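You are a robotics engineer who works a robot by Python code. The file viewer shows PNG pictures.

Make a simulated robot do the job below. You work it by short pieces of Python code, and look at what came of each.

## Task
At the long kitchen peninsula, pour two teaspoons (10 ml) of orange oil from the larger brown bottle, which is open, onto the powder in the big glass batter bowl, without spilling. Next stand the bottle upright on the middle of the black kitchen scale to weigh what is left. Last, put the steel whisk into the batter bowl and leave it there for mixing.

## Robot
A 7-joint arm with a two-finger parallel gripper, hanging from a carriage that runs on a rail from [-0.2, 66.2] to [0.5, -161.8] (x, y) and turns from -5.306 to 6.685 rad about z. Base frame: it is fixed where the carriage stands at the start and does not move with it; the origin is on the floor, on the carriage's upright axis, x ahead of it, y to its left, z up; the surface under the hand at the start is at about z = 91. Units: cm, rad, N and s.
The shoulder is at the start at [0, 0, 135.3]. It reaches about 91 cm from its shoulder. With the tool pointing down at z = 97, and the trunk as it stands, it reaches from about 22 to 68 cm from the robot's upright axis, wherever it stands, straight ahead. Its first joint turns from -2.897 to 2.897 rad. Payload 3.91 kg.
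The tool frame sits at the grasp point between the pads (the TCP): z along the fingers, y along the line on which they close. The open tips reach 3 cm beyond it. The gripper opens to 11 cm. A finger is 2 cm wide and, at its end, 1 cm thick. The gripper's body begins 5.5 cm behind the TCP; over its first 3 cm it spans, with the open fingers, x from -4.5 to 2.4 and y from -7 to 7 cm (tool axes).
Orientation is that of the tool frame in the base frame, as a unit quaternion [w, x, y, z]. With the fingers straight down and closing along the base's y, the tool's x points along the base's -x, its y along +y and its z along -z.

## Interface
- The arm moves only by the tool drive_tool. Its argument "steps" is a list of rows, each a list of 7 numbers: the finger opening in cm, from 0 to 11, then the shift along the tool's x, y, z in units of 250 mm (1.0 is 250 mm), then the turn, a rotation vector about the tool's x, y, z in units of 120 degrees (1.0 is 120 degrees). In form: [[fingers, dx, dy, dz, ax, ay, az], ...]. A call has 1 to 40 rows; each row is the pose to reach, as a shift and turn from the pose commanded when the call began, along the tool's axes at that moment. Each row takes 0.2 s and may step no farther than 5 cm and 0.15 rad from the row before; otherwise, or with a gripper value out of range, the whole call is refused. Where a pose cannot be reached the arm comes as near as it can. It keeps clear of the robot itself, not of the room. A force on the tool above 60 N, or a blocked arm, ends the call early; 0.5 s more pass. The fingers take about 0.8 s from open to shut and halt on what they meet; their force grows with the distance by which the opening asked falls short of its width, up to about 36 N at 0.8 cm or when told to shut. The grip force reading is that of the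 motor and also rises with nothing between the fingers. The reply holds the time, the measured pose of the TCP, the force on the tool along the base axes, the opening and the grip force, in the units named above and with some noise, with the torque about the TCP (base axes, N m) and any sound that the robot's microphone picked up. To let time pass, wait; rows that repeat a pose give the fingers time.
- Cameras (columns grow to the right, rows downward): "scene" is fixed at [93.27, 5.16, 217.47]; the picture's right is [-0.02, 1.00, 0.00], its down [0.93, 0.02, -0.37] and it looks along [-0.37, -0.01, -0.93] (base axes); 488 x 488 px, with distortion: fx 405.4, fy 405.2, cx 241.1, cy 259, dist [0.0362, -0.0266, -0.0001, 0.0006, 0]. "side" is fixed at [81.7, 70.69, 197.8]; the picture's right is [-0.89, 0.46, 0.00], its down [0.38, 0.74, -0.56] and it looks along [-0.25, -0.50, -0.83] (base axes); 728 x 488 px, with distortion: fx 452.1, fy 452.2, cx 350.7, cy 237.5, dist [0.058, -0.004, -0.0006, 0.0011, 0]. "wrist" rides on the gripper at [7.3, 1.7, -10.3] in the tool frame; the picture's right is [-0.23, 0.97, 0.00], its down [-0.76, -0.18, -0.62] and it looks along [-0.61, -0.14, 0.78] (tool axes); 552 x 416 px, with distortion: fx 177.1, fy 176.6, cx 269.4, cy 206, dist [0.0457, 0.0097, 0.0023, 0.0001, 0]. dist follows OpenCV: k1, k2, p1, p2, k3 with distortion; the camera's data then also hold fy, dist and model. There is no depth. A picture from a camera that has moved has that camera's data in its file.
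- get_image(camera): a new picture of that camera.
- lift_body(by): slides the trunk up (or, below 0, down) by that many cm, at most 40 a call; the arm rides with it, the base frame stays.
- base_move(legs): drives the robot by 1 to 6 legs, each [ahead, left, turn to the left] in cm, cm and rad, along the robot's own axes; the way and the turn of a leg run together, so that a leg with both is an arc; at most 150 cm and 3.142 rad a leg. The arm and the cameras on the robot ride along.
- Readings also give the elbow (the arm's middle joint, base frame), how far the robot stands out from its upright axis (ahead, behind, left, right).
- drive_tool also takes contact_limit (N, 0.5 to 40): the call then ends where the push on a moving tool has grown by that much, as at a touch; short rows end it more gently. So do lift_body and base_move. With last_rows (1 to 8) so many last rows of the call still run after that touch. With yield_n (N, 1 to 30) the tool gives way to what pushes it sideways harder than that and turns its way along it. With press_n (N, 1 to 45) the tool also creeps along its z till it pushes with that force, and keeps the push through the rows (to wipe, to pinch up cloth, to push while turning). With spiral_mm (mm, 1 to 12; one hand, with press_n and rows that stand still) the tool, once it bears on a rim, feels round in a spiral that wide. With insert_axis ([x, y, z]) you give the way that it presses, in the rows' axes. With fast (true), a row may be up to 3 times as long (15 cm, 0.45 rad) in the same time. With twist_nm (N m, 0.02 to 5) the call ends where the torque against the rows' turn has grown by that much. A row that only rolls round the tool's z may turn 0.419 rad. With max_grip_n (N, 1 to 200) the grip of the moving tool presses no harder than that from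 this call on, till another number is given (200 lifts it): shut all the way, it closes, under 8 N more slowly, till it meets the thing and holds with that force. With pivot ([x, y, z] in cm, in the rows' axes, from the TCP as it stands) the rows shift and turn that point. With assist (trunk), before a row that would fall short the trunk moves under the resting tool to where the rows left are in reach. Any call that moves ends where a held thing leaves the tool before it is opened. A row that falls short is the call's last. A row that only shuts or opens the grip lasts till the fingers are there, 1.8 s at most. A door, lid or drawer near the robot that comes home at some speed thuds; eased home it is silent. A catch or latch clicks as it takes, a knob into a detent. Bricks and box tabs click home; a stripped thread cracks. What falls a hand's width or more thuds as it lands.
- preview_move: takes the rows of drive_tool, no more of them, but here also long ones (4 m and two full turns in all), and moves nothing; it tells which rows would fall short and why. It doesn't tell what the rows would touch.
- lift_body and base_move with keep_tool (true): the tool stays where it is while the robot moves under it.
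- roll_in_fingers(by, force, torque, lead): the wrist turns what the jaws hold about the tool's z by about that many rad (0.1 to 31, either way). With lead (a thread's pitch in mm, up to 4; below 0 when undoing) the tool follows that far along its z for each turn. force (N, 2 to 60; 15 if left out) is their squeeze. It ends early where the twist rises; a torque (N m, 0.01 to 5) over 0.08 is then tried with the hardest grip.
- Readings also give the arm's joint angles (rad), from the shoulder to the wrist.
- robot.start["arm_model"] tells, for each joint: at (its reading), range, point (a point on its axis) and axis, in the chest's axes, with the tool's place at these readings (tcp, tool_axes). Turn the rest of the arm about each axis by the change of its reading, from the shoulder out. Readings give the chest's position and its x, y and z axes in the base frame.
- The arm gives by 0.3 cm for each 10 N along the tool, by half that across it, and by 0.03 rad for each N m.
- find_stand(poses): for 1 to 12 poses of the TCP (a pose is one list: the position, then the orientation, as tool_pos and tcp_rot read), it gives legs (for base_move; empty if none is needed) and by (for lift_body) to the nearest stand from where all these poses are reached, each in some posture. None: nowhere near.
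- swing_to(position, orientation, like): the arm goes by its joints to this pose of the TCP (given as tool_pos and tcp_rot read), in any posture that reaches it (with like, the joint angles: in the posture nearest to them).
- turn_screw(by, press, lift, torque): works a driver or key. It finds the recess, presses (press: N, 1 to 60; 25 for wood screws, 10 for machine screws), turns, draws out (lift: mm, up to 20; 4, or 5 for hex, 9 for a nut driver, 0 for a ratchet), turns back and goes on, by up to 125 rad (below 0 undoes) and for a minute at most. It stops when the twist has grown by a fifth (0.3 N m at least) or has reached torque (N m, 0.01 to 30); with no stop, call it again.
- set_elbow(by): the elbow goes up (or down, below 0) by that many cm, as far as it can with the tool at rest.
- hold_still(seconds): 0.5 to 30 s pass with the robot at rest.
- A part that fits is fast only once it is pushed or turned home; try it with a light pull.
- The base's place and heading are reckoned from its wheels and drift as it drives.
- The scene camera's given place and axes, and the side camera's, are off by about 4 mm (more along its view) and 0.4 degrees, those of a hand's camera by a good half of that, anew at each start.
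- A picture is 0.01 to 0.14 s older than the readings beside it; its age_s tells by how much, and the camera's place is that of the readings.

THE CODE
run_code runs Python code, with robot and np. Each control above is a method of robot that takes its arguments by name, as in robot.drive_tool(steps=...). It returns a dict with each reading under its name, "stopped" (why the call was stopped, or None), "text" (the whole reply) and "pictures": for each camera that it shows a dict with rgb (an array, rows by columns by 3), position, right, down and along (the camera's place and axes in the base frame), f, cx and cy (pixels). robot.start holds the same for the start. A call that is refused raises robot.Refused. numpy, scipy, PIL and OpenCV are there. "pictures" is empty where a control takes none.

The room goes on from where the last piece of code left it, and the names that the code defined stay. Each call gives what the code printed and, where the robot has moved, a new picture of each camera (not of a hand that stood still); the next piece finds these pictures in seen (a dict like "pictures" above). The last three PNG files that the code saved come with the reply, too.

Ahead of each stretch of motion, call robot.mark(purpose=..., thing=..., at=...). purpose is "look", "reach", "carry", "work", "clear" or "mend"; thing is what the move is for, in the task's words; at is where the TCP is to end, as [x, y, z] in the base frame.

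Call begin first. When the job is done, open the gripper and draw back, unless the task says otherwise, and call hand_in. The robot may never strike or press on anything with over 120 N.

Request:
begin()

```text
The code runs in /workdir/runs/start0.
clock: 0.0
tool_pos: [46.86, 4.01, 129.64]
tcp_rot: [0.0, 0.0, 1.0, 0.0]
force: [-1.0, -0.3, -0.7]
torque: [-0.01, 0.01, 0.04]
width: 11.0
grasp_force: 0.0
joint angles: [0.735, 1.527, -1.131, 1.801, 1.63, -2.011, 1.068]
elbow: [28.75, -21.4, 135.35]
trunk travel left (down, up): [-27.5, 30.5]
robot x, y, heading: [-0.02, 0.21, -0.003]
stands out: [52.2, 10.0, 11.1, 29.5]
chest position: [0.02, 0.06, 135.27]
chest axes: [[1.0, 0.0, 0.0], [0.0, 1.0, 0.0], [0.0, 0.0, 1.0]]
at 0 s; pictures: scene, wrist, side
```

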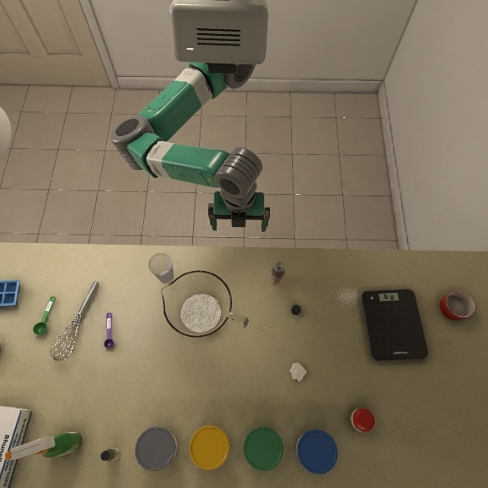

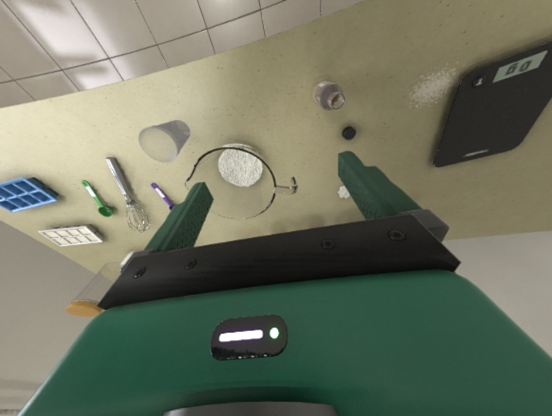

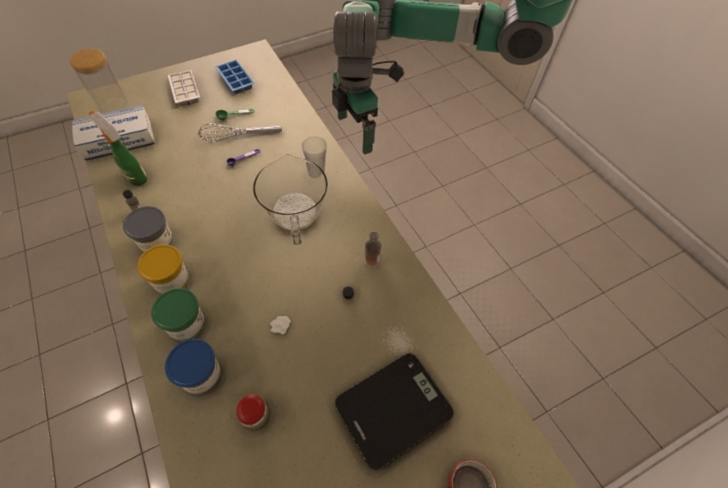

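```python
import numpy as np, cv2, os
from PIL import Image
print(robot.start.keys())
print(robot.start['arm_model'])
P=robot.start['pictures']
for k,v in P.items():
    print(k,{a:b for a,b in v.items() if a!='rgb'})
def crop(pic,x0,y0,x1,y1,s,name):
    im=Image.fromarray(pic['rgb'] if isinstance(pic,dict) else pic).crop((x0,y0,x1,y1)).resize(((x1-x0)*s,(y1-y0)*s),Image.BICUBIC)
    im.save(name)
crop(P['scene'],140,240,330,350,6,'a.png')
crop(P['side'],230,120,430,320,5,'b.png')
crop(P['wrist'],270,60,400,160,8,'c.png')
```

```text
dict_keys(['stopped', 'text', 'clock', 'tool_pos', 'tcp_rot', 'force', 'torque', 'width', 'grasp_force', 'joint angles', 'elbow', 'trunk travel left (down, up)', 'robot x, y, heading', 'stands out', 'chest position', 'chest axes', 'pictures', 'arm_model'])
{'at': [0.73531, 1.52646, -1.13045, 1.80048, 1.63031, -2.0101, 1.06849], 'range': [[-2.86234, 2.86234], [-1.15192, 2.16421], [-2.56563, 2.56563], [0.03491, 2.56563], [-2.86234, 2.86234], [-2.00713, 2.00713], [-3.00197, 3.00197]], 'point': [[0.0, 0.0, 10.28], [0.0, 0.0, 0.0], [7.9, -7.15, -0.47], [28.68, -21.36, 0.02], [36.72, -14.5, 4.9], [46.93, 4.08, 14.85], [46.92, 4.08, 7.85]], 'axis': [[0.0, 0.0, -1.0], [-0.6708, -0.7417, 0.0], [0.7409, -0.6701, -0.0444], [-0.2561, -0.343, 0.9037], [0.4359, 0.7935, 0.4247], [0.8765, -0.4814, -0.0001], [-0.0004, -0.0005, -1.0]], 'slides': [False, False, False, False, False, False, False], 'tcp': [46.92, 4.07, -5.65], 'tool_axes': [[-1.0, 0.0, 0.0004], [0.0, 1.0, -0.0005], [-0.0004, -0.0005, -1.0]]}
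scene {'position': array([ 93.27,   5.16, 217.47]), 'right': array([-0.0168,  0.9999,  0.    ]), 'down': array([ 0.9269,  0.0156, -0.3749]), 'along': array([-0.3748, -0.0063, -0.9271]), 'f': 405.4, 'cx': 241.1, 'cy': 259.0, 'fy': 405.2, 'dist': array([ 0.0362, -0.0266, -0.0001,  0.0006,  0.    ]), 'model': 'radial', 'age_s': 0.04}
wrist {'position': array([ 39.39,   5.74, 139.87]), 'right': array([ 0.2255,  0.9742, -0.    ]), 'down': array([ 0.7621, -0.1765,  0.6229]), 'along': array([ 0.6068, -0.1405, -0.7823]), 'f': 177.1, 'cx': 269.4, 'cy': 206.0, 'fy': 176.6, 'dist': array([0.0457, 0.0097, 0.0023, 0.0001, 0.    ]), 'model': 'radial', 'age_s': 0.041}
side {'position': array([ 81.7 ,  70.69, 197.8 ]), 'right': array([-0.8899,  0.4561,  0.    ]), 'down': array([ 0.3784,  0.7382, -0.5584]), 'along': array([-0.2547, -0.4969, -0.8296]), 'f': 452.1, 'cx': 350.7, 'cy': 237.5, 'fy': 452.2, 'dist': array([ 0.058 , -0.004 , -0.0006,  0.0011,  0.    ]), 'model': 'radial', 'age_s': 0.035}
at 0 s; pictures: a.png, b.png, c.png
```

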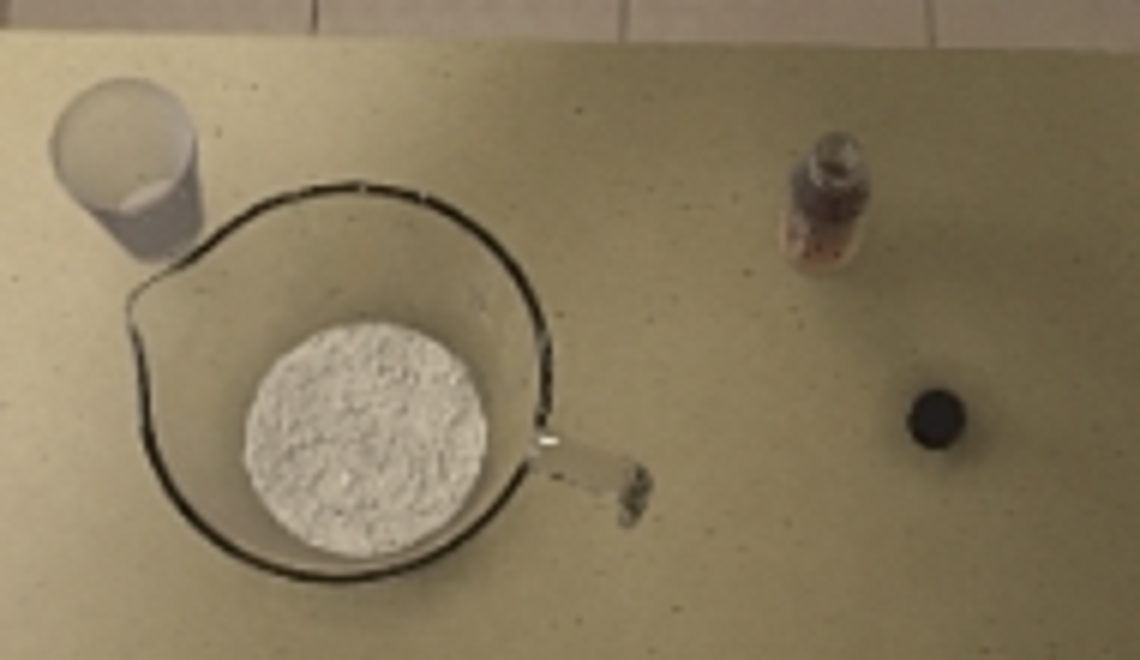

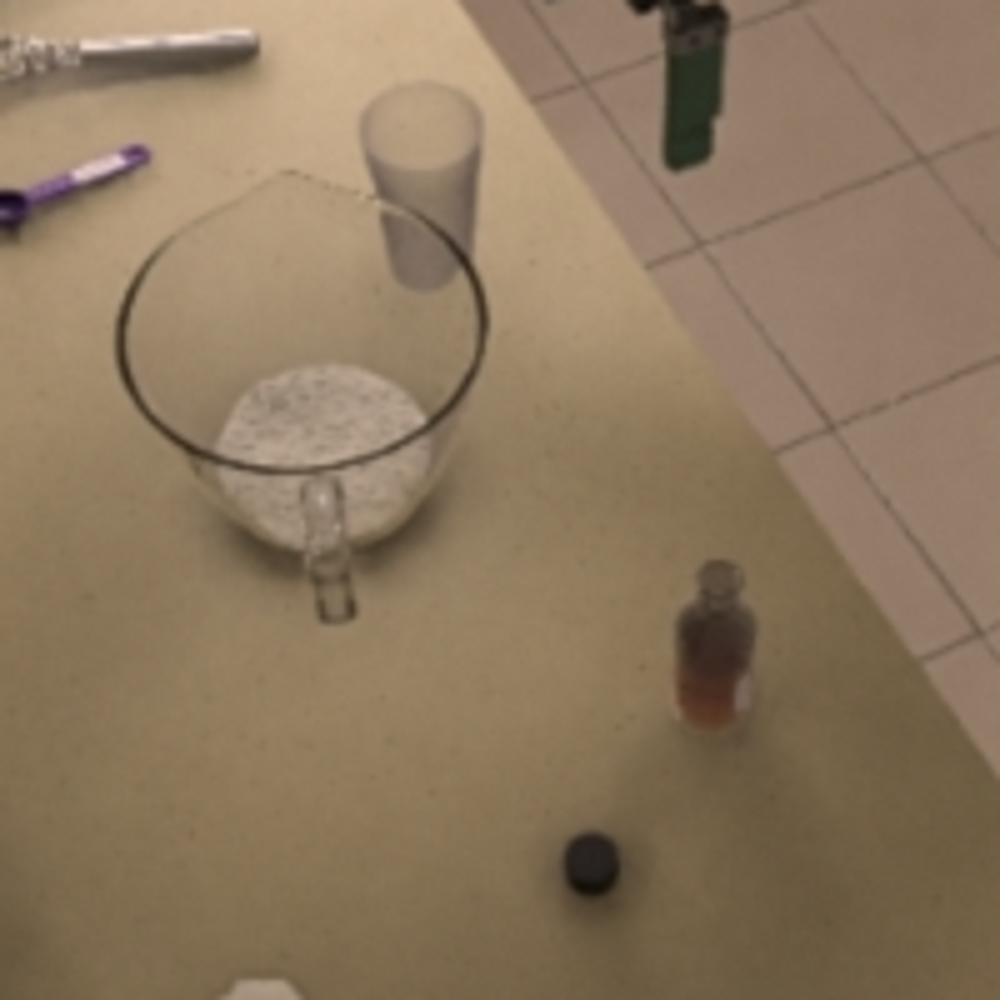

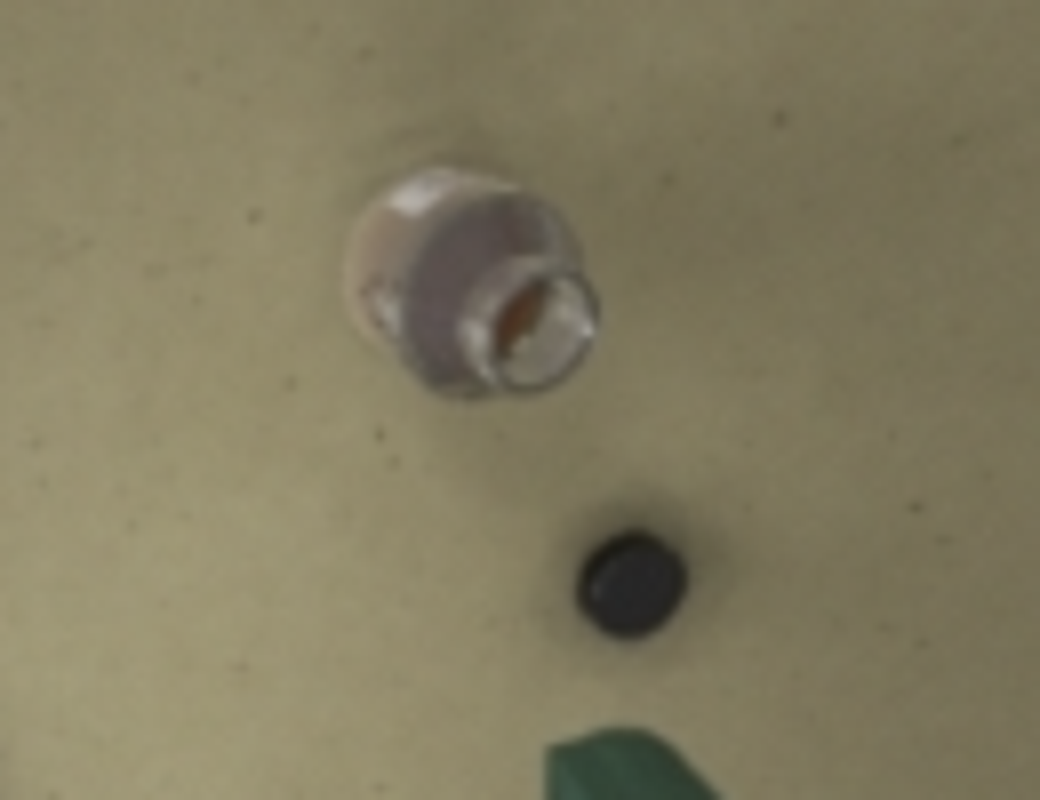

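```python
def grab(cam,n=8):
    ims=[]
    for i in range(n):
        r=robot.get_image(camera=cam)
        p=r['pictures'][cam]
        ims.append(p['rgb'].astype(np.float32))
    p=dict(p); p['f32']=np.mean(ims,0); p['rgb']=np.clip(p['f32']+.5,0,255).astype(np.uint8)
    return p
A0={c:grab(c,12) for c in ['scene','side','wrist']}
def crop(pic,x0,y0,x1,y1,s,name=None,gain=1.0,grid=0):
    a=pic['f32'] if (isinstance(pic,dict) and 'f32' in pic) else (pic['rgb'] if isinstance(pic,dict) else pic)
    a=a[y0:y1,x0:x1].astype(np.float32)*gain
    im=cv2.resize(a,None,fx=s,fy=s,interpolation=cv2.INTER_CUBIC)
    im=np.ascontiguousarray(np.clip(im,0,255).astype(np.uint8))
    if grid:
        for x in range((x0//grid+1)*grid,x1,grid):
            X=int((x-x0+.5)*s); cv2.line(im,(X,0),(X,8),(255,255,0),1); cv2.putText(im,str(x),(X-12,20),0,0.4,(255,255,0),1)
        for y in range((y0//grid+1)*grid,y1,grid):
            Y=int((y-y0+.5)*s); cv2.line(im,(0,Y),(8,Y),(255,255,0),1); cv2.putText(im,str(y),(10,Y+4),0,0.4,(255,255,0),1)
    if name: Image.fromarray(im).save(name)
    return im
a=crop(A0['scene'],258,250,298,300,16,gain=1.5,grid=5)
b=crop(A0['side'],353,225,393,275,16,gain=1.5,grid=5)
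Image.fromarray(np.hstack([a,b])).save('a.png')
crop(A0['scene'],0,260,140,380,8,'b.png',1.2,10)
crop(A0['scene'],330,270,488,380,7,'c.png',1.5,10)
```

```text
at 0 s; pictures: a.png, b.png, c.png
```

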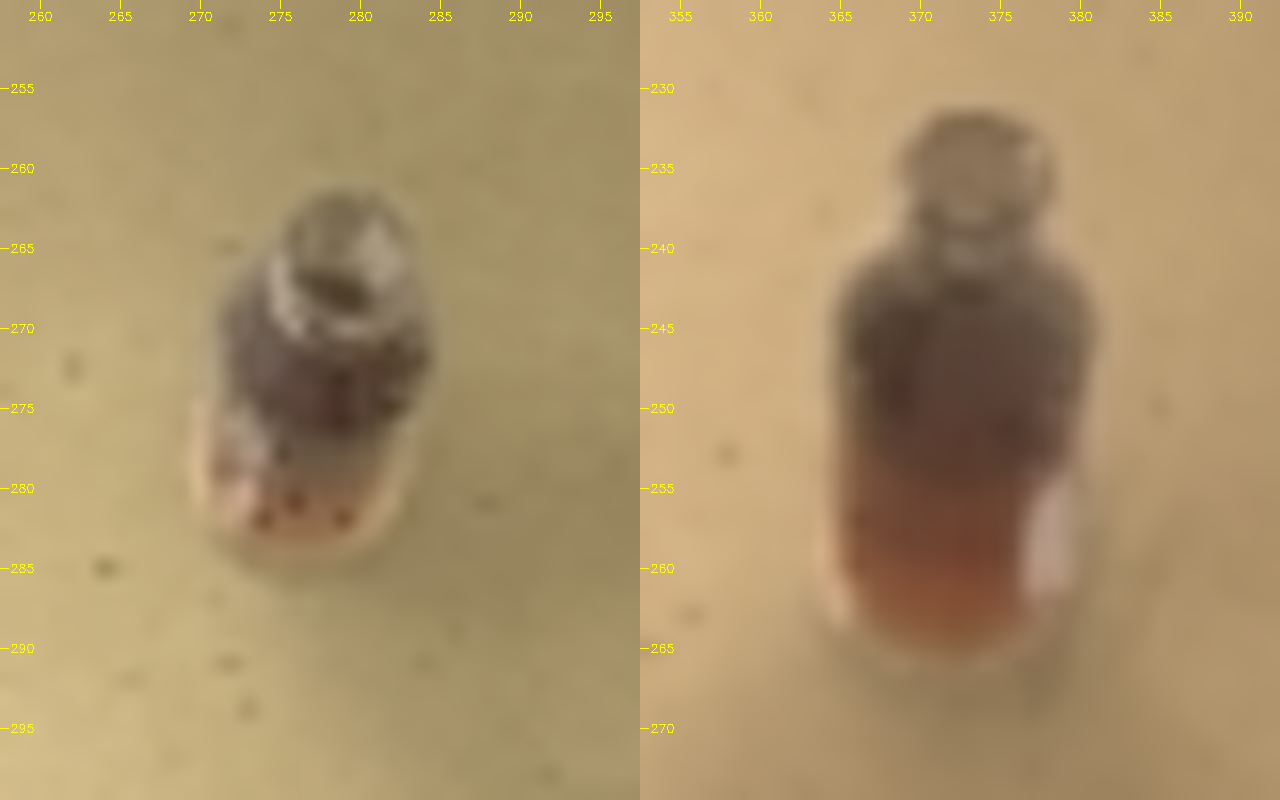

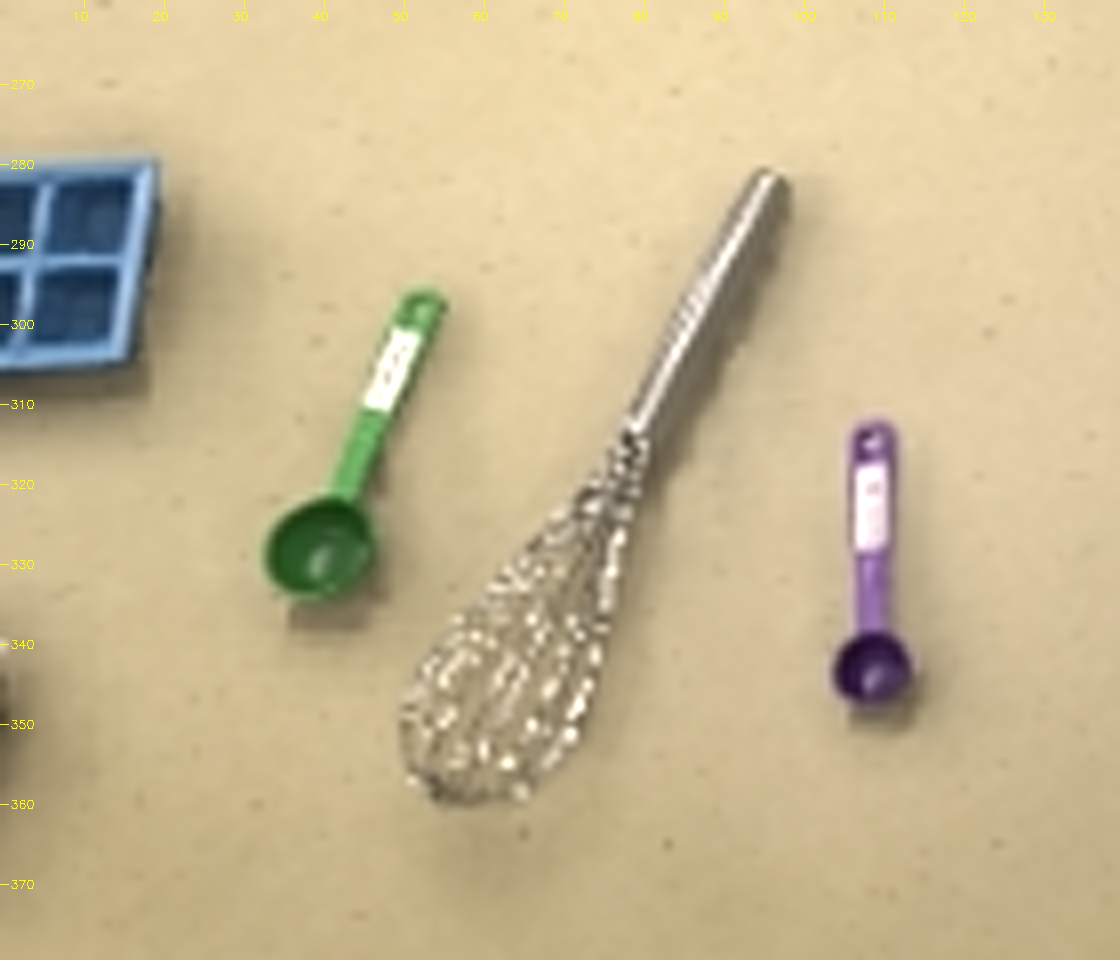

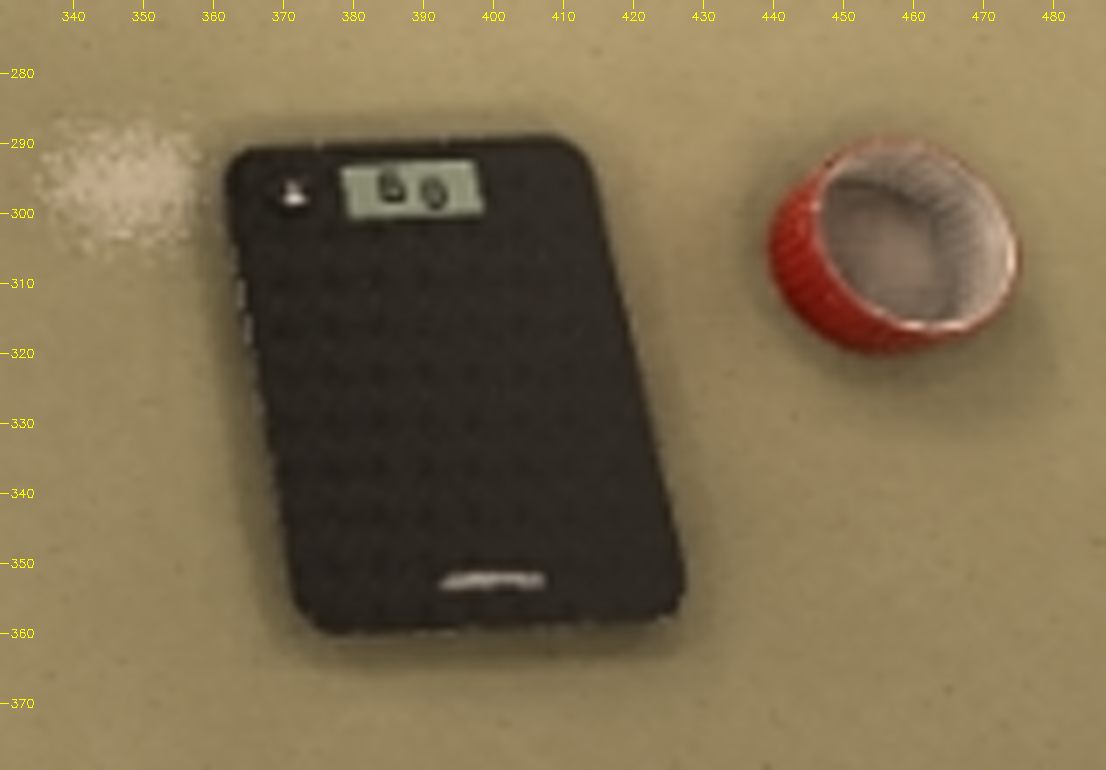

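```python
def Kof(p): return np.array([[p['f'],0,p['cx']],[0,p['fy'],p['cy']],[0,0,1.]])
def Rof(p):
    R=np.array([p['right'],p['down'],p['along']],float)
    u,s,vt=np.linalg.svd(R); return u@vt
def ray(p,uv):
    n=cv2.undistortPointsIter(np.array(uv,float).reshape(-1,1,2),Kof(p),np.array(p['dist'],float),None,None,(3,100,1e-9)).reshape(-1,2)
    d=np.c_[n,np.ones(len(n))]@Rof(p); d/=np.linalg.norm(d,axis=1)[:,None]
    return d if np.ndim(uv)>1 else d[0]
def proj(p,X):
    X=np.array(X,float); Xc=(X.reshape(-1,3)-p['position'])@Rof(p).T
    uv,_=cv2.projectPoints(Xc,np.zeros(3),np.zeros(3),Kof(p),np.array(p['dist'],float))
    uv=uv.reshape(-1,2); return uv if X.ndim>1 else uv[0]
def onz(p,uv,z):
    d=ray(p,uv); t=(z-p['position'][2])/d[...,2]; return p['position']+d*np.asarray(t)[...,None]
def tri(obs):
    A=np.zeros((3,3));b=np.zeros(3)
    for p,uv in obs:
        d=ray(p,uv);M=np.eye(3)-np.outer(d,d); w=(p['f']/np.linalg.norm(p['position']-np.array([55,10,95])))**2
        A+=M*w;b+=M@p['position']*w
    X=np.linalg.solve(A,b)
    return X,[np.round(proj(p,X)-uv,1) for p,uv in obs]
np.set_printoptions(precision=3,suppress=True,linewidth=150)
S,D,W=A0['scene'],A0['side'],A0['wrist']
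print('mouth',tri([(S,(279.2,265.3)),(D,(373.3,235.3)),(W,(270+541/8-.5,60+332/8-.5))]))
print('cap',tri([(S,(140+937/6-.5,240+419/6-.5)),(D,(230+592/5-.5,120+861/5-.5)),(W,(270+636/8-.5,60+587/8-.5))]))
crop(D,180,90,300,180,9,'a.png',1.2,10)
crop(D,320,340,470,480,7,'b.png',1.6,10)
crop(W,60,90,320,250,5,'c.png',1.1,10)
```

```text
mouth (array([ 47.64 ,  16.096, 102.74 ]), [array([ 0.4, -3.4]), array([-1.3,  1.8]), array([-1.5,  2. ])])
cap (array([58.122, 22.253, 91.516]), [array([ 0.7, -3.8]), array([-1.4,  1.9]), array([-1.7,  1.5])])
at 0 s; pictures: a.png, b.png, c.png
```

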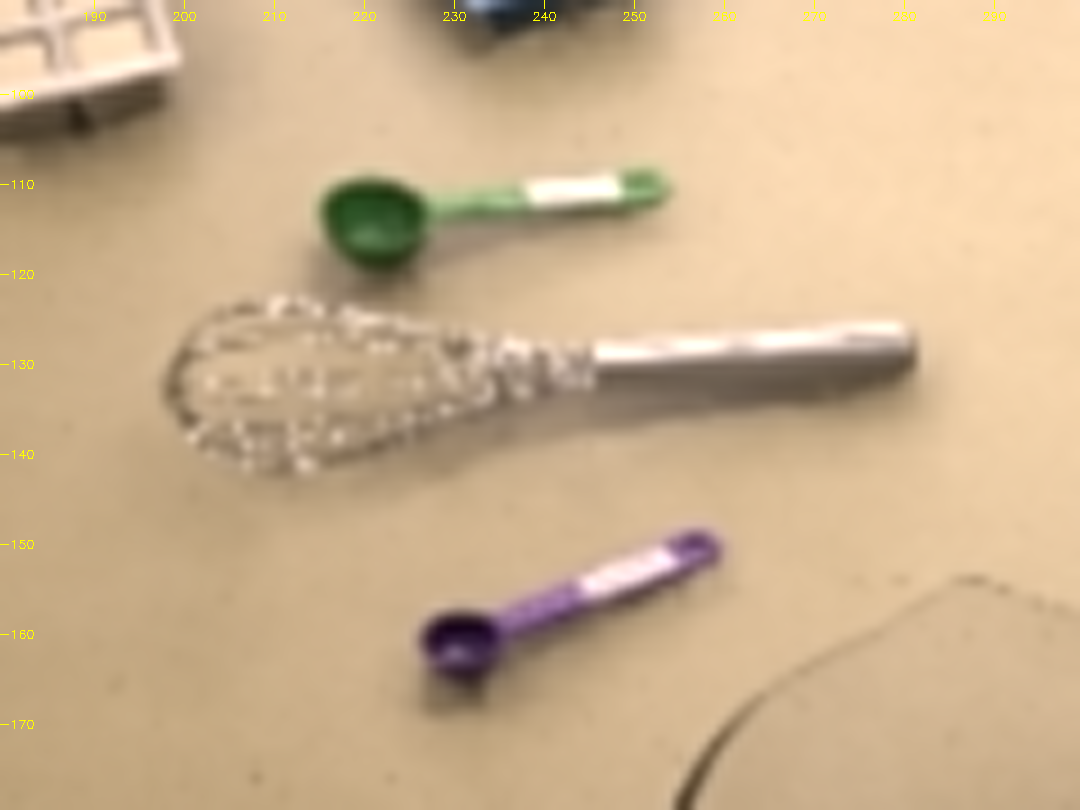

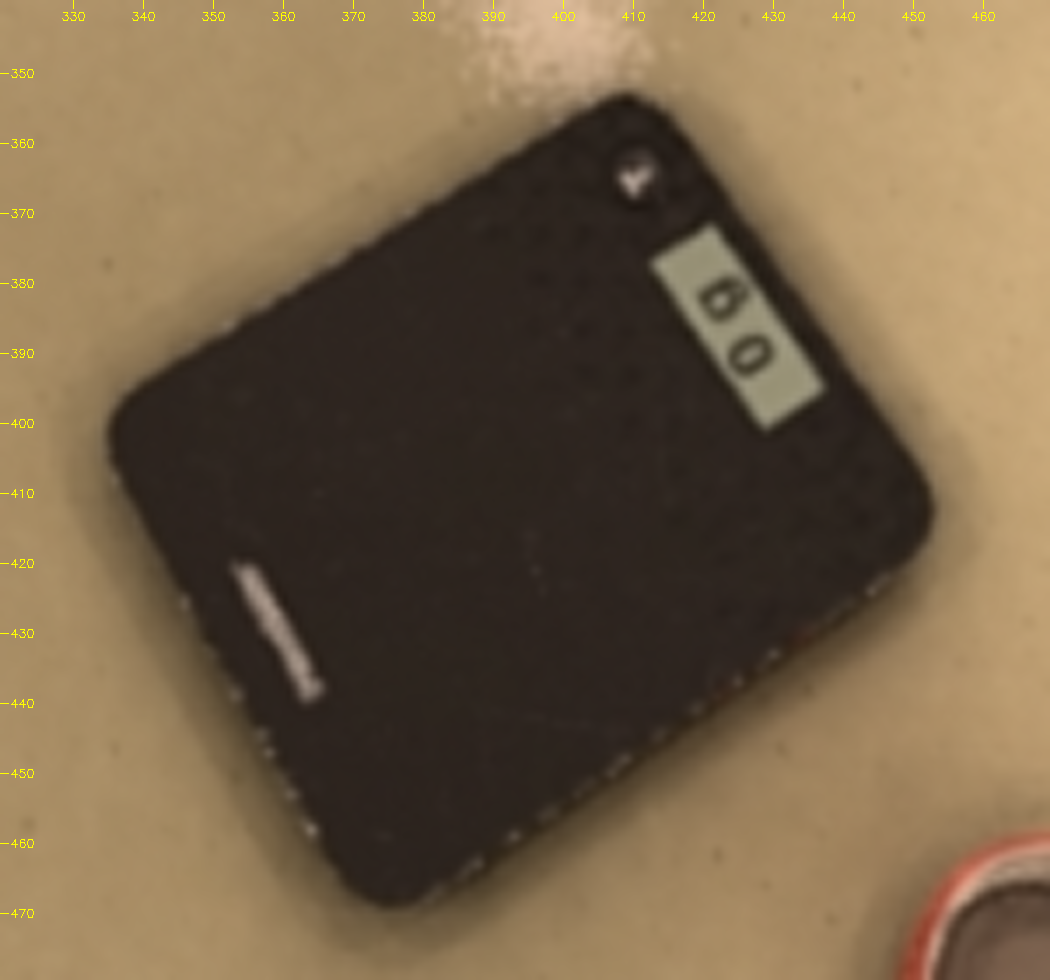

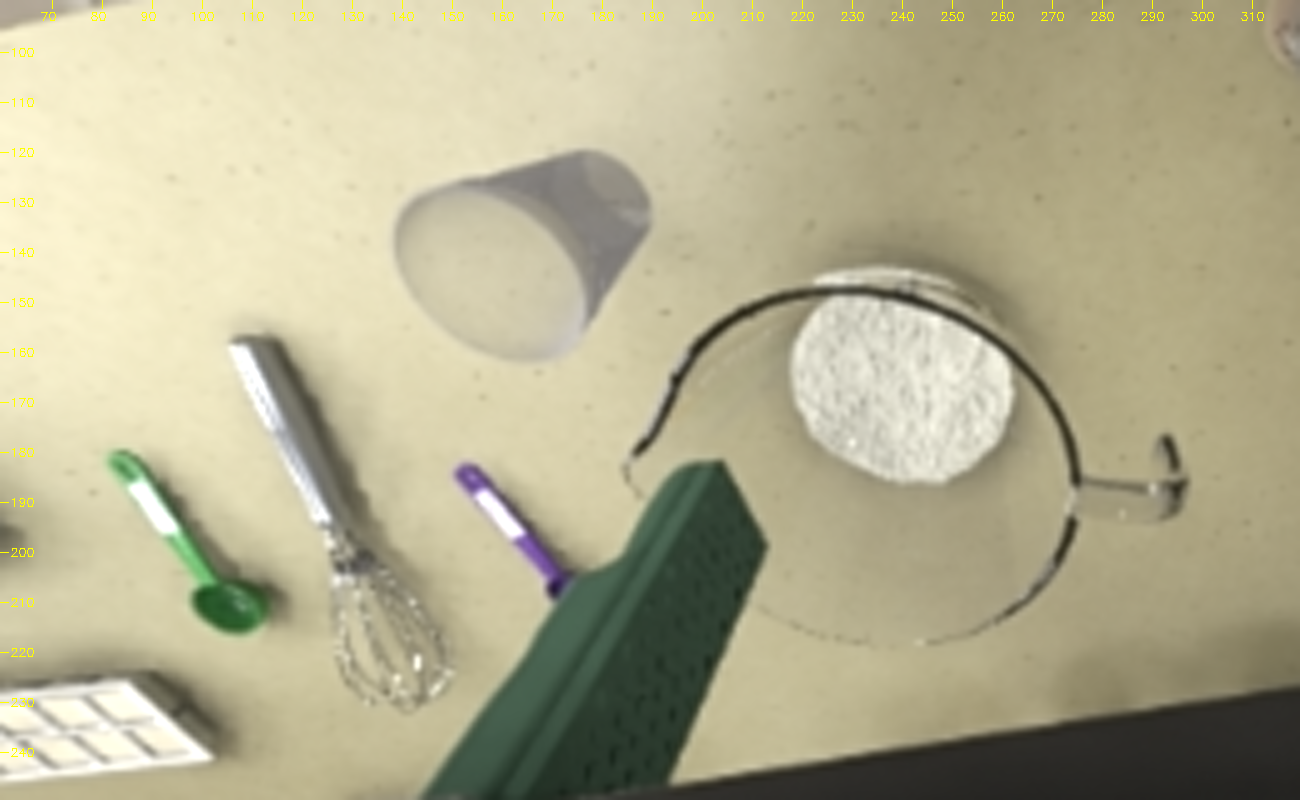

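```python
crop(W,400,30,552,180,7,'a.png',1.5,10)
a=crop(S,200,180,280,240,10,None,1.5,10)
b=crop(D,320,80,390,160,10,None,1.5,10)
c=np.zeros((800,1500,3),np.uint8); c[:600,:800]=a; c[:,800:]=b
Image.fromarray(c).save('b.png')
crop(W,160,130,400,250,5,'c.png',1.5,10)
T0=np.array(robot.start['tool_pos'])
for y in (5.5,-5.5,6.5,-6.5):
  for x in (1,-1):
    X=T0+[x,y,-3]; print(x,y,proj(S,X),proj(D,X),proj(W,X))
```

```text
1 5.5 [261.59  227.058] [360.924 153.197] [335.971 176.929]
-1 5.5 [261.577 219.917] [369.061 150.129] [336.144 154.543]
1 -5.5 [217.533 226.397] [338.416 121.886] [214.083 200.563]
-1 -5.5 [217.838 219.266] [346.243 119.126] [204.311 182.421]
1 6.5 [265.6   227.117] [363.092 156.208] [348.562 174.467]
-1 6.5 [265.558 219.975] [371.259 153.11 ] [349.918 151.535]
1 -6.5 [213.53  226.335] [336.483 119.193] [204.021 202.498]
-1 -6.5 [213.864 219.205] [344.283 116.459] [193.486 184.639]
at 0 s; pictures: a.png, b.png, c.png
```

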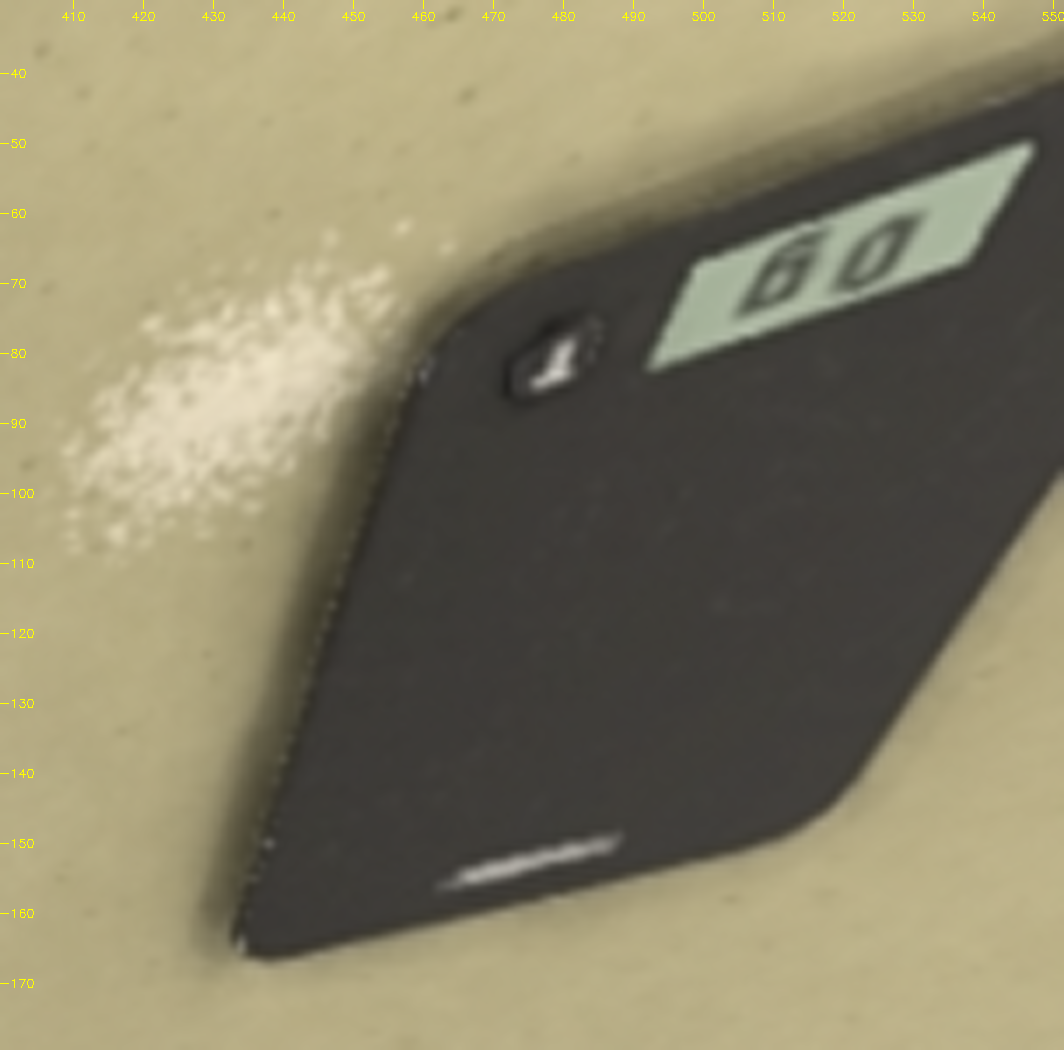

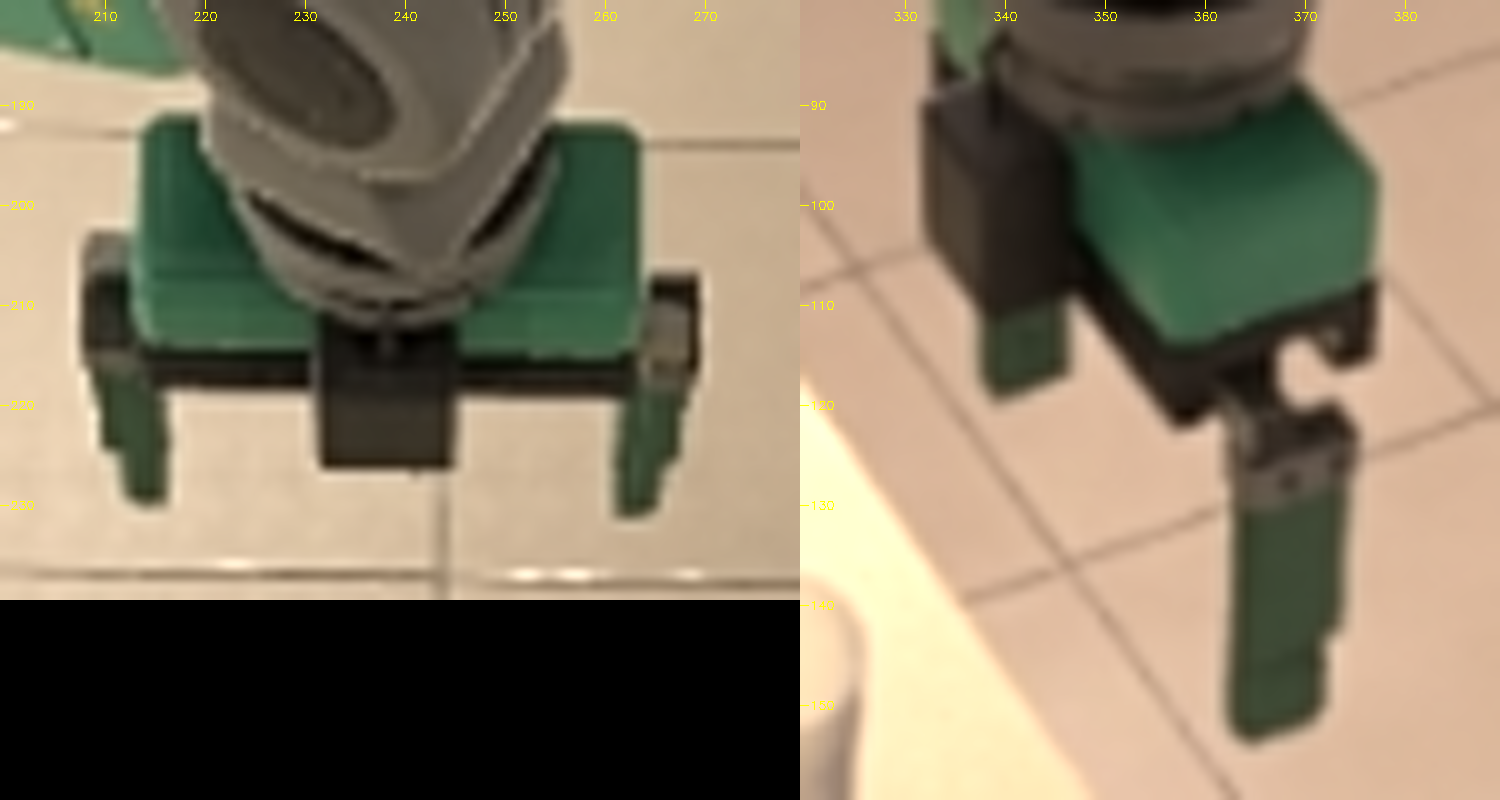

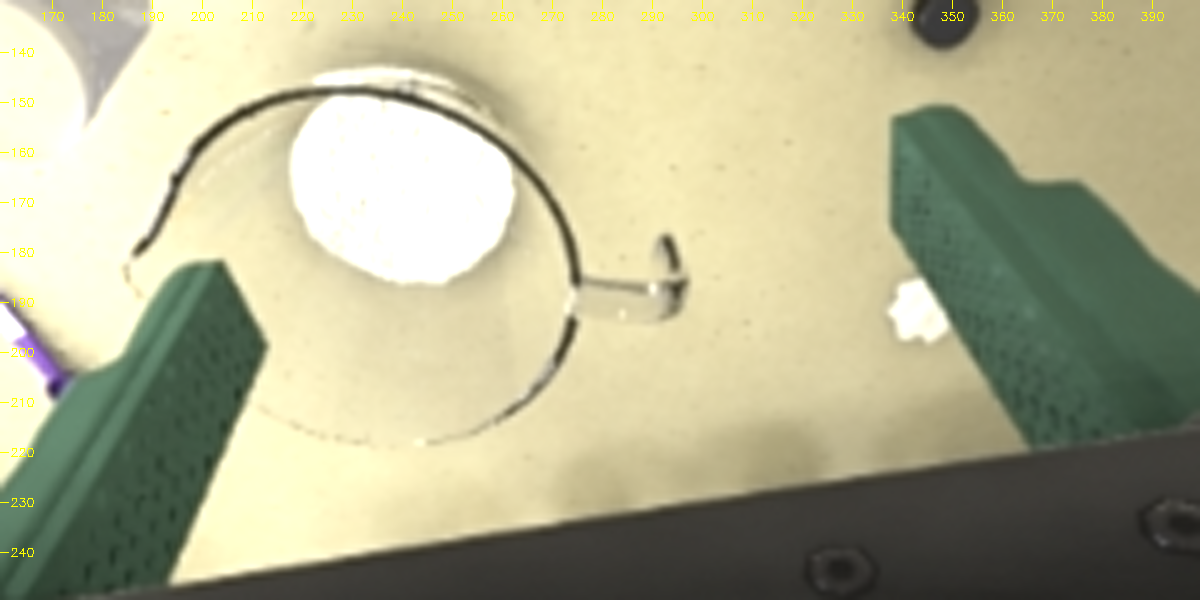

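```python
from scipy.optimize import least_squares
from scipy.spatial.transform import Rotation as Rot
def c2(x0,y0,s): return lambda X,Y:(x0+X/s-.5,y0+Y/s-.5)
s1,d1,w1=c2(330,270,7),c2(320,340,7),c2(400,30,7)
s2,d2,w2=c2(0,260,8),c2(180,90,9),c2(60,90,5)
pts={'TL':(s1(340,166),d1(711,223),w1(695,263)),'TR':(s1(473,160),d1(826,387),w1(1036,139)),
'BR':(s1(485,214),d1(766,432),w1(970,262)),'BL':(s1(350,220),d1(650,265),w1(646,373)),
'logo':(s1(493,580),d1(278,632),w1(530,862)),'T':(s1(293,193),d1(636,178),w1(556,364)),
'glab':(s2(392,370),d2(574,190),w2(152,505)),'plab':(s2(871,506),d2(628,574),w2(499,514)),
'gbowl':(s2(320,548),d2(374,218),w2(229,604)),
'mouth':((279.2,265.3),(373.3,235.3),(270+541/8-.5,60+332/8-.5)),
'cap':((140+937/6-.5,240+419/6-.5),(230+592/5-.5,120+864/5-.5),(270+632/8-.5,60+585/8-.5))}
known=[(2,T0+[-1,5.5,-3],(337.9,153.1),1.),(2,T0+[1,5.5,-3],(337.9,174.9),1.),(2,T0+[-1,-5.5,-3],(203.9,181.7),1.),(2,T0+[1,-5.5,-3],(213.1,198.9),1.),
(0,T0+[1,5.5,-3],(261.0,231.3),.7),(0,T0+[1,-5.5,-3],(216.2,230.0),.7),(1,T0+[1,-5.5,-3],(339.3,120),.7),(1,T0+[-1,-5.5,-3],(346.5,117),.7)]
def adj(p,v):
    q=dict(p); R=Rof(p); R2=Rot.from_rotvec(v[3:]).as_matrix()@R
    q['position']=p['position']+v[:3]@R; q['right'],q['down'],q['along']=R2; return q
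cams=[S,D,W]; names=list(pts)
X0=np.array([tri(list(zip(cams,pts[n])))[0] for n in names])
def res(x):
    cs=[adj(c,x[6*i:6*i+6]) for i,c in enumerate(cams)]; X=x[18:].reshape(-1,3); r=[]
    for i,c in enumerate(cs):
        r+=list(((proj(c,X)-np.array([pts[n][i] for n in names]))/.4).ravel())
        k=1 if i<2 else .6
        r+=list(x[6*i:6*i+3]/(np.array([.3,.3,.5])*k))+list(x[6*i+3:6*i+6]/(.006*k))
    for i,Xk,uv,sg in known: r+=list((proj(cs[i],Xk)-uv)/sg)
    return np.array(r)
o=least_squares(res,np.r_[np.zeros(18),X0.ravel()])
print(o.cost,o.x[:18].reshape(3,6))
CORR={'scene':o.x[:6],'side':o.x[6:12],'wrist':o.x[12:18]}
S2,D2,W2=[adj(c,o.x[6*i:6*i+6]) for i,c in enumerate(cams)]
for n,X in zip(names,o.x[18:].reshape(-1,3)): print(n,X,tri(list(zip([S2,D2,W2],pts[n])))[1])
# bowl rim
s3,d3,w3=c2(140,240,6),c2(230,120,5),c2(160,130,5)
rimS=[s3(*p) for p in [(360,187),(450,211),(510,266),(546,350),(510,485),(440,552),(340,578),(240,555),(170,490),(148,430),(280,200)]]
rimD=[d3(*p) for p in [(120,340),(140,402),(200,452),(280,470),(380,453),(460,395),(486,320),(465,262),(140,272)]]
rimW=[w3(*p) for p in [(350,90),(440,105),(510,147),(560,215),(577,280),(555,360),(505,413),(420,442),(260,103)]]
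def fitcirc(obs,x0):
    def r(x):
        return np.concatenate([np.linalg.norm(onz(c,np.array(uv),x[2])[:,:2]-x[:2],axis=1)-x[3] for c,uv in obs])
    o=least_squares(r,x0); return o.x,np.std(o.fun)
print('rim',fitcirc([(S2,rimS),(D2,rimD),(W2,rimW)],[58,-7,105,9]))
pS=[s3(*p) for p in [(370,322),(487,435),(365,556),(246,440),(450,352),(282,356),(280,522),(452,520)]]
pD=[d3(*p) for p in [(325,364),(218,440),(432,425),(255,385),(390,380)]]
pW=[w3(*p) for p in [(290,170),(320,240),(425,284),(500,240),(515,190)]]
print('powder',fitcirc([(S2,pS),(D2,pD),(W2,pW)],[58,-7,95,6]))
print('cup',tri([(S2,s3(124,146)),(D2,d3(422,125)),(W2,w2(490,273))]))
print('whisk end',tri([(S2,s2(772,180)),(D2,d2(912,345)),(W2,w2(252,343))]))
print('whisk neck',tri([(S2,s2(640,432)),(D2,d2(596,362)),(W2,w2(330,522))]))
print('whisk tip',tri([(S2,s2(462,797)),(D2,d2(168,388)),(W2,w2(412,703))]))
```

```text
5.687202166915175 [[ 0.069 -0.202  0.163 -0.007 -0.002  0.005]
 [-0.065  0.025  0.046  0.004  0.001 -0.001]
 [-0.014  0.081  0.176  0.     0.002  0.   ]]
TL [52.311 48.837 92.313] [array([-0.1, -0. ]), array([0.1, 0. ]), array([-0. ,  0.1])]
TR [51.884 54.938 92.24 ] [array([-0.1, -0. ]), array([-0.1,  0.1]), array([ 0.4, -0.2])]
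BR [54.382 55.24  92.291] [array([ 0.1, -0.2]), array([-0.2,  0. ]), array([-0.1, -0. ])]
BL [54.844 49.084 92.292] [array([ 0.1, -0.1]), array([-0.,  0.]), array([-0.2,  0.1])]
logo [70.999 53.399 92.226] [array([-0. ,  0.1]), array([ 0.1, -0.1]), array([0., 0.])]
T [53.8   46.467 92.547] [array([-0.1,  0.1]), array([ 0.1, -0. ]), array([ 0.1, -0. ])]
glab [ 58.421 -56.558  91.134] [array([-0. , -0.1]), array([-0. ,  0.1]), array([-0.,  0.])]
plab [ 63.589 -36.755  91.095] [array([0.1, 0.1]), array([-0. , -0.1]), array([ 0. , -0.1])]
gbowl [ 65.85  -57.418  91.99 ] [array([0. , 0.1]), array([0.1, 0.1]), array([-0.2,  0.1])]
mouth [ 47.544  16.211 102.734] [array([-0.1,  0.1]), array([ 0., -0.]), array([ 0.2, -0.1])]
cap [57.983 22.406 91.275] [array([ 0. , -0.1]), array([0., 0.]), array([-0.1,  0.1])]
rim (array([ 60.011,  -7.848, 103.935,   9.794]), np.float64(0.0817127469860521))
powder (array([60.098, -7.743, 93.134,  6.319]), np.float64(0.07281281629610478))
cup (array([ 47.421, -20.185, 102.108]), [array([-0.3, -0.5]), array([0.1, 0.4]), array([0.2, 0.5])])
whisk end (array([ 50.292, -42.505,  91.455]), [array([0.5, 0.1]), array([-0.2,  0.2]), array([-0.9, -0.2])])
whisk neck (array([ 61.164, -45.718,  92.614]), [array([-0.1,  0. ]), array([ 0.1, -0. ]), array([0.1, 0. ])])
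whisk tip (array([ 75.429, -49.443,  94.225]), [array([-1. , -0.2]), array([0.5, 0. ]), array([0.7, 0.1])])
at 0 s; pictures: none, as the robot has not moved
```

```python
def ortho(p,xr,yr,z,st=.1):
    xs=np.arange(*xr,st); ys=np.arange(*yr,st); Xg,Yg=np.meshgrid(xs,ys,indexing='ij')
    uv=proj(p,np.c_[Xg.ravel(),Yg.ravel(),np.full(Xg.size,z)]).astype(np.float32)
    return cv2.remap(p['f32'],uv[:,0].reshape(Xg.shape),uv[:,1].reshape(Xg.shape),cv2.INTER_CUBIC)
def hp(a):
    g=a.mean(2); return cv2.GaussianBlur(g,(0,0),1)-cv2.GaussianBlur(g,(0,0),4)
for xr,yr in [((41,54),(22,36)),((41,48),(-10,10)),((42,52),(-38,-28))]:
    out=[]
    for z in np.arange(89.6,91.6,.2):
        a,b,c=[hp(ortho(p,xr,yr,z,.15)).ravel() for p in (S2,D2,W2)]
        out.append((round(z,1),round(np.corrcoef(a,b)[0,1],2),round(np.corrcoef(b,c)[0,1],2),round(np.corrcoef(a,c)[0,1],2)))
    print(np.array(out).T)
print('edge',onz(S2,s3(600,42),90.4),onz(S2,s3(1100,52),90.4))
Image.fromarray(np.clip(np.hstack([ortho(p,(45,78),(38,68),92.28,.05) for p in (S2,D2)])*2,0,255).astype(np.uint8)).save('a.png')
M=robot.start['arm_model']; QA=np.array(M['at']); RNG=np.array(M['range']); PT=np.array(M['point']); AX=np.array(M['axis']); AX/=np.linalg.norm(AX,axis=1)[:,None]
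TA=np.array(M['tool_axes']).T
def fk(q,chest=np.array([0.02,0.06,135.27])):
    R=np.eye(3);t=np.zeros(3);J=[]
    for i in range(7):
        J.append(R@PT[i]+t+chest)
        Ri=Rot.from_rotvec(AX[i]*(q[i]-QA[i])).as_matrix()
        t=R@(PT[i]-Ri@PT[i])+t; R=R@Ri
    return R@np.array(M['tcp'])+t+chest,R@TA,np.array(J)
def ik(p,R,q0,chest=np.array([0.02,0.06,135.27]),w=.02):
    def r(q):
        a,b,_=fk(q,chest); return np.r_[(a-p),Rot.from_matrix(b@R.T).as_rotvec()*30,w*(q-q0)]
    o=least_squares(r,np.clip(q0,RNG[:,0]+1e-3,RNG[:,1]-1e-3),bounds=(RNG[:,0],RNG[:,1])); return o.x,np.linalg.norm(o.fun[:6])
def Rax(ax,deg): return Rot.from_rotvec(np.array(ax,float)/np.linalg.norm(ax)*np.radians(deg)).as_matrix()
RH=np.array([[0,0,1],[0,-1,0],[1,0,0.]]).T
def quat(R):
    q=Rot.from_matrix(R).as_quat(); return [q[3],q[0],q[1],q[2]]
def Rq(q): return Rot.from_quat([q[1],q[2],q[3],q[0]]).as_matrix()
rs=np.random.RandomState(0)
for yaw in (0,20):
  sols=[]
  for k in range(25):
    q,e=ik(np.array([47.5,16.2,96.3])-Rax([0,0,1],yaw)[:,0]*10,Rax([0,0,1],yaw)@RH,QA+rs.randn(7)*(1.2 if k else 0))
    if e<.1: sols.append((np.abs(q-QA).sum(),q))
  for d,q in sorted(sols,key=lambda s:s[0])[:6]: print(yaw,round(d,2),q,fk(q)[2][3])
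```

```text
[[89.6  89.8  90.   90.2  90.4  90.6  90.8  91.   91.2  91.4 ]
 [ 0.24  0.44  0.64  0.78  0.84  0.79  0.65  0.45  0.24  0.08]
 [ 0.07  0.13  0.33  0.65  0.87  0.82  0.54  0.28  0.16  0.13]
 [ 0.29  0.42  0.57  0.73  0.84  0.83  0.7   0.51  0.3   0.15]]
[[89.6  89.8  90.   90.2  90.4  90.6  90.8  91.   91.2  91.4 ]
 [ 0.    0.01  0.01  0.01  0.01  0.01  0.01  0.01 -0.   -0.02]
 [ 0.05  0.08  0.13  0.17  0.21  0.21  0.18  0.13  0.07  0.03]
 [ 0.13  0.15  0.14  0.12  0.09  0.05 -0.   -0.05 -0.09 -0.12]]
[[89.6  89.8  90.   90.2  90.4  90.6  90.8  91.   91.2  91.4 ]
 [ 0.04  0.04  0.02  0.   -0.01 -0.03 -0.05 -0.07 -0.08 -0.09]
 [-0.05 -0.06 -0.07 -0.08 -0.08 -0.08 -0.07 -0.06 -0.04 -0.02]
 [ 0.06  0.11  0.17  0.21  0.23  0.2   0.15  0.07  0.01 -0.03]]
edge [35.983  3.924 90.4  ] [35.973 32.458 90.4  ]
0 6.66 [ 0.389  1.099 -2.528  1.951 -0.655 -2.007 -0.977] [ 28.863  -9.425 116.379]
0 6.66 [ 0.389  1.099 -2.528  1.951 -0.655 -2.007 -0.977] [ 28.863  -9.425 116.379]
0 6.66 [ 0.389  1.099 -2.528  1.951 -0.655 -2.007 -0.977] [ 28.863  -9.425 116.378]
0 6.66 [ 0.389  1.099 -2.528  1.951 -0.655 -2.007 -0.977] [ 28.863  -9.425 116.378]
0 6.66 [ 0.389  1.099 -2.528  1.951 -0.655 -2.007 -0.977] [ 28.863  -9.425 116.378]
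0 6.66 [ 0.389  1.099 -2.528  1.951 -0.655 -2.007 -0.977] [ 28.863  -9.425 116.378]
20 4.87 [ 0.879 -0.727 -0.521  2.018  1.434 -0.773  1.285] [-12.076  17.579 106.537]
20 4.89 [ 0.906 -0.738 -0.527  2.018  1.424 -0.795  1.281] [-11.766  18.165 106.773]
20 4.93 [ 0.972 -0.764 -0.541  2.018  1.399 -0.848  1.269] [-10.944  19.565 107.375]
20 5.49 [ 1.656 -1.104 -0.525  2.018  1.085 -1.471  1.042] [  4.477  30.085 116.363]
20 5.67 [ 1.75  -1.152 -0.501  2.018  1.027 -1.558  0.993] [  7.353  30.387 117.797]
20 5.67 [ 1.75  -1.152 -0.501  2.018  1.027 -1.558  0.993] [  7.353  30.387 117.797]
at 0 s; pictures: a.png
```

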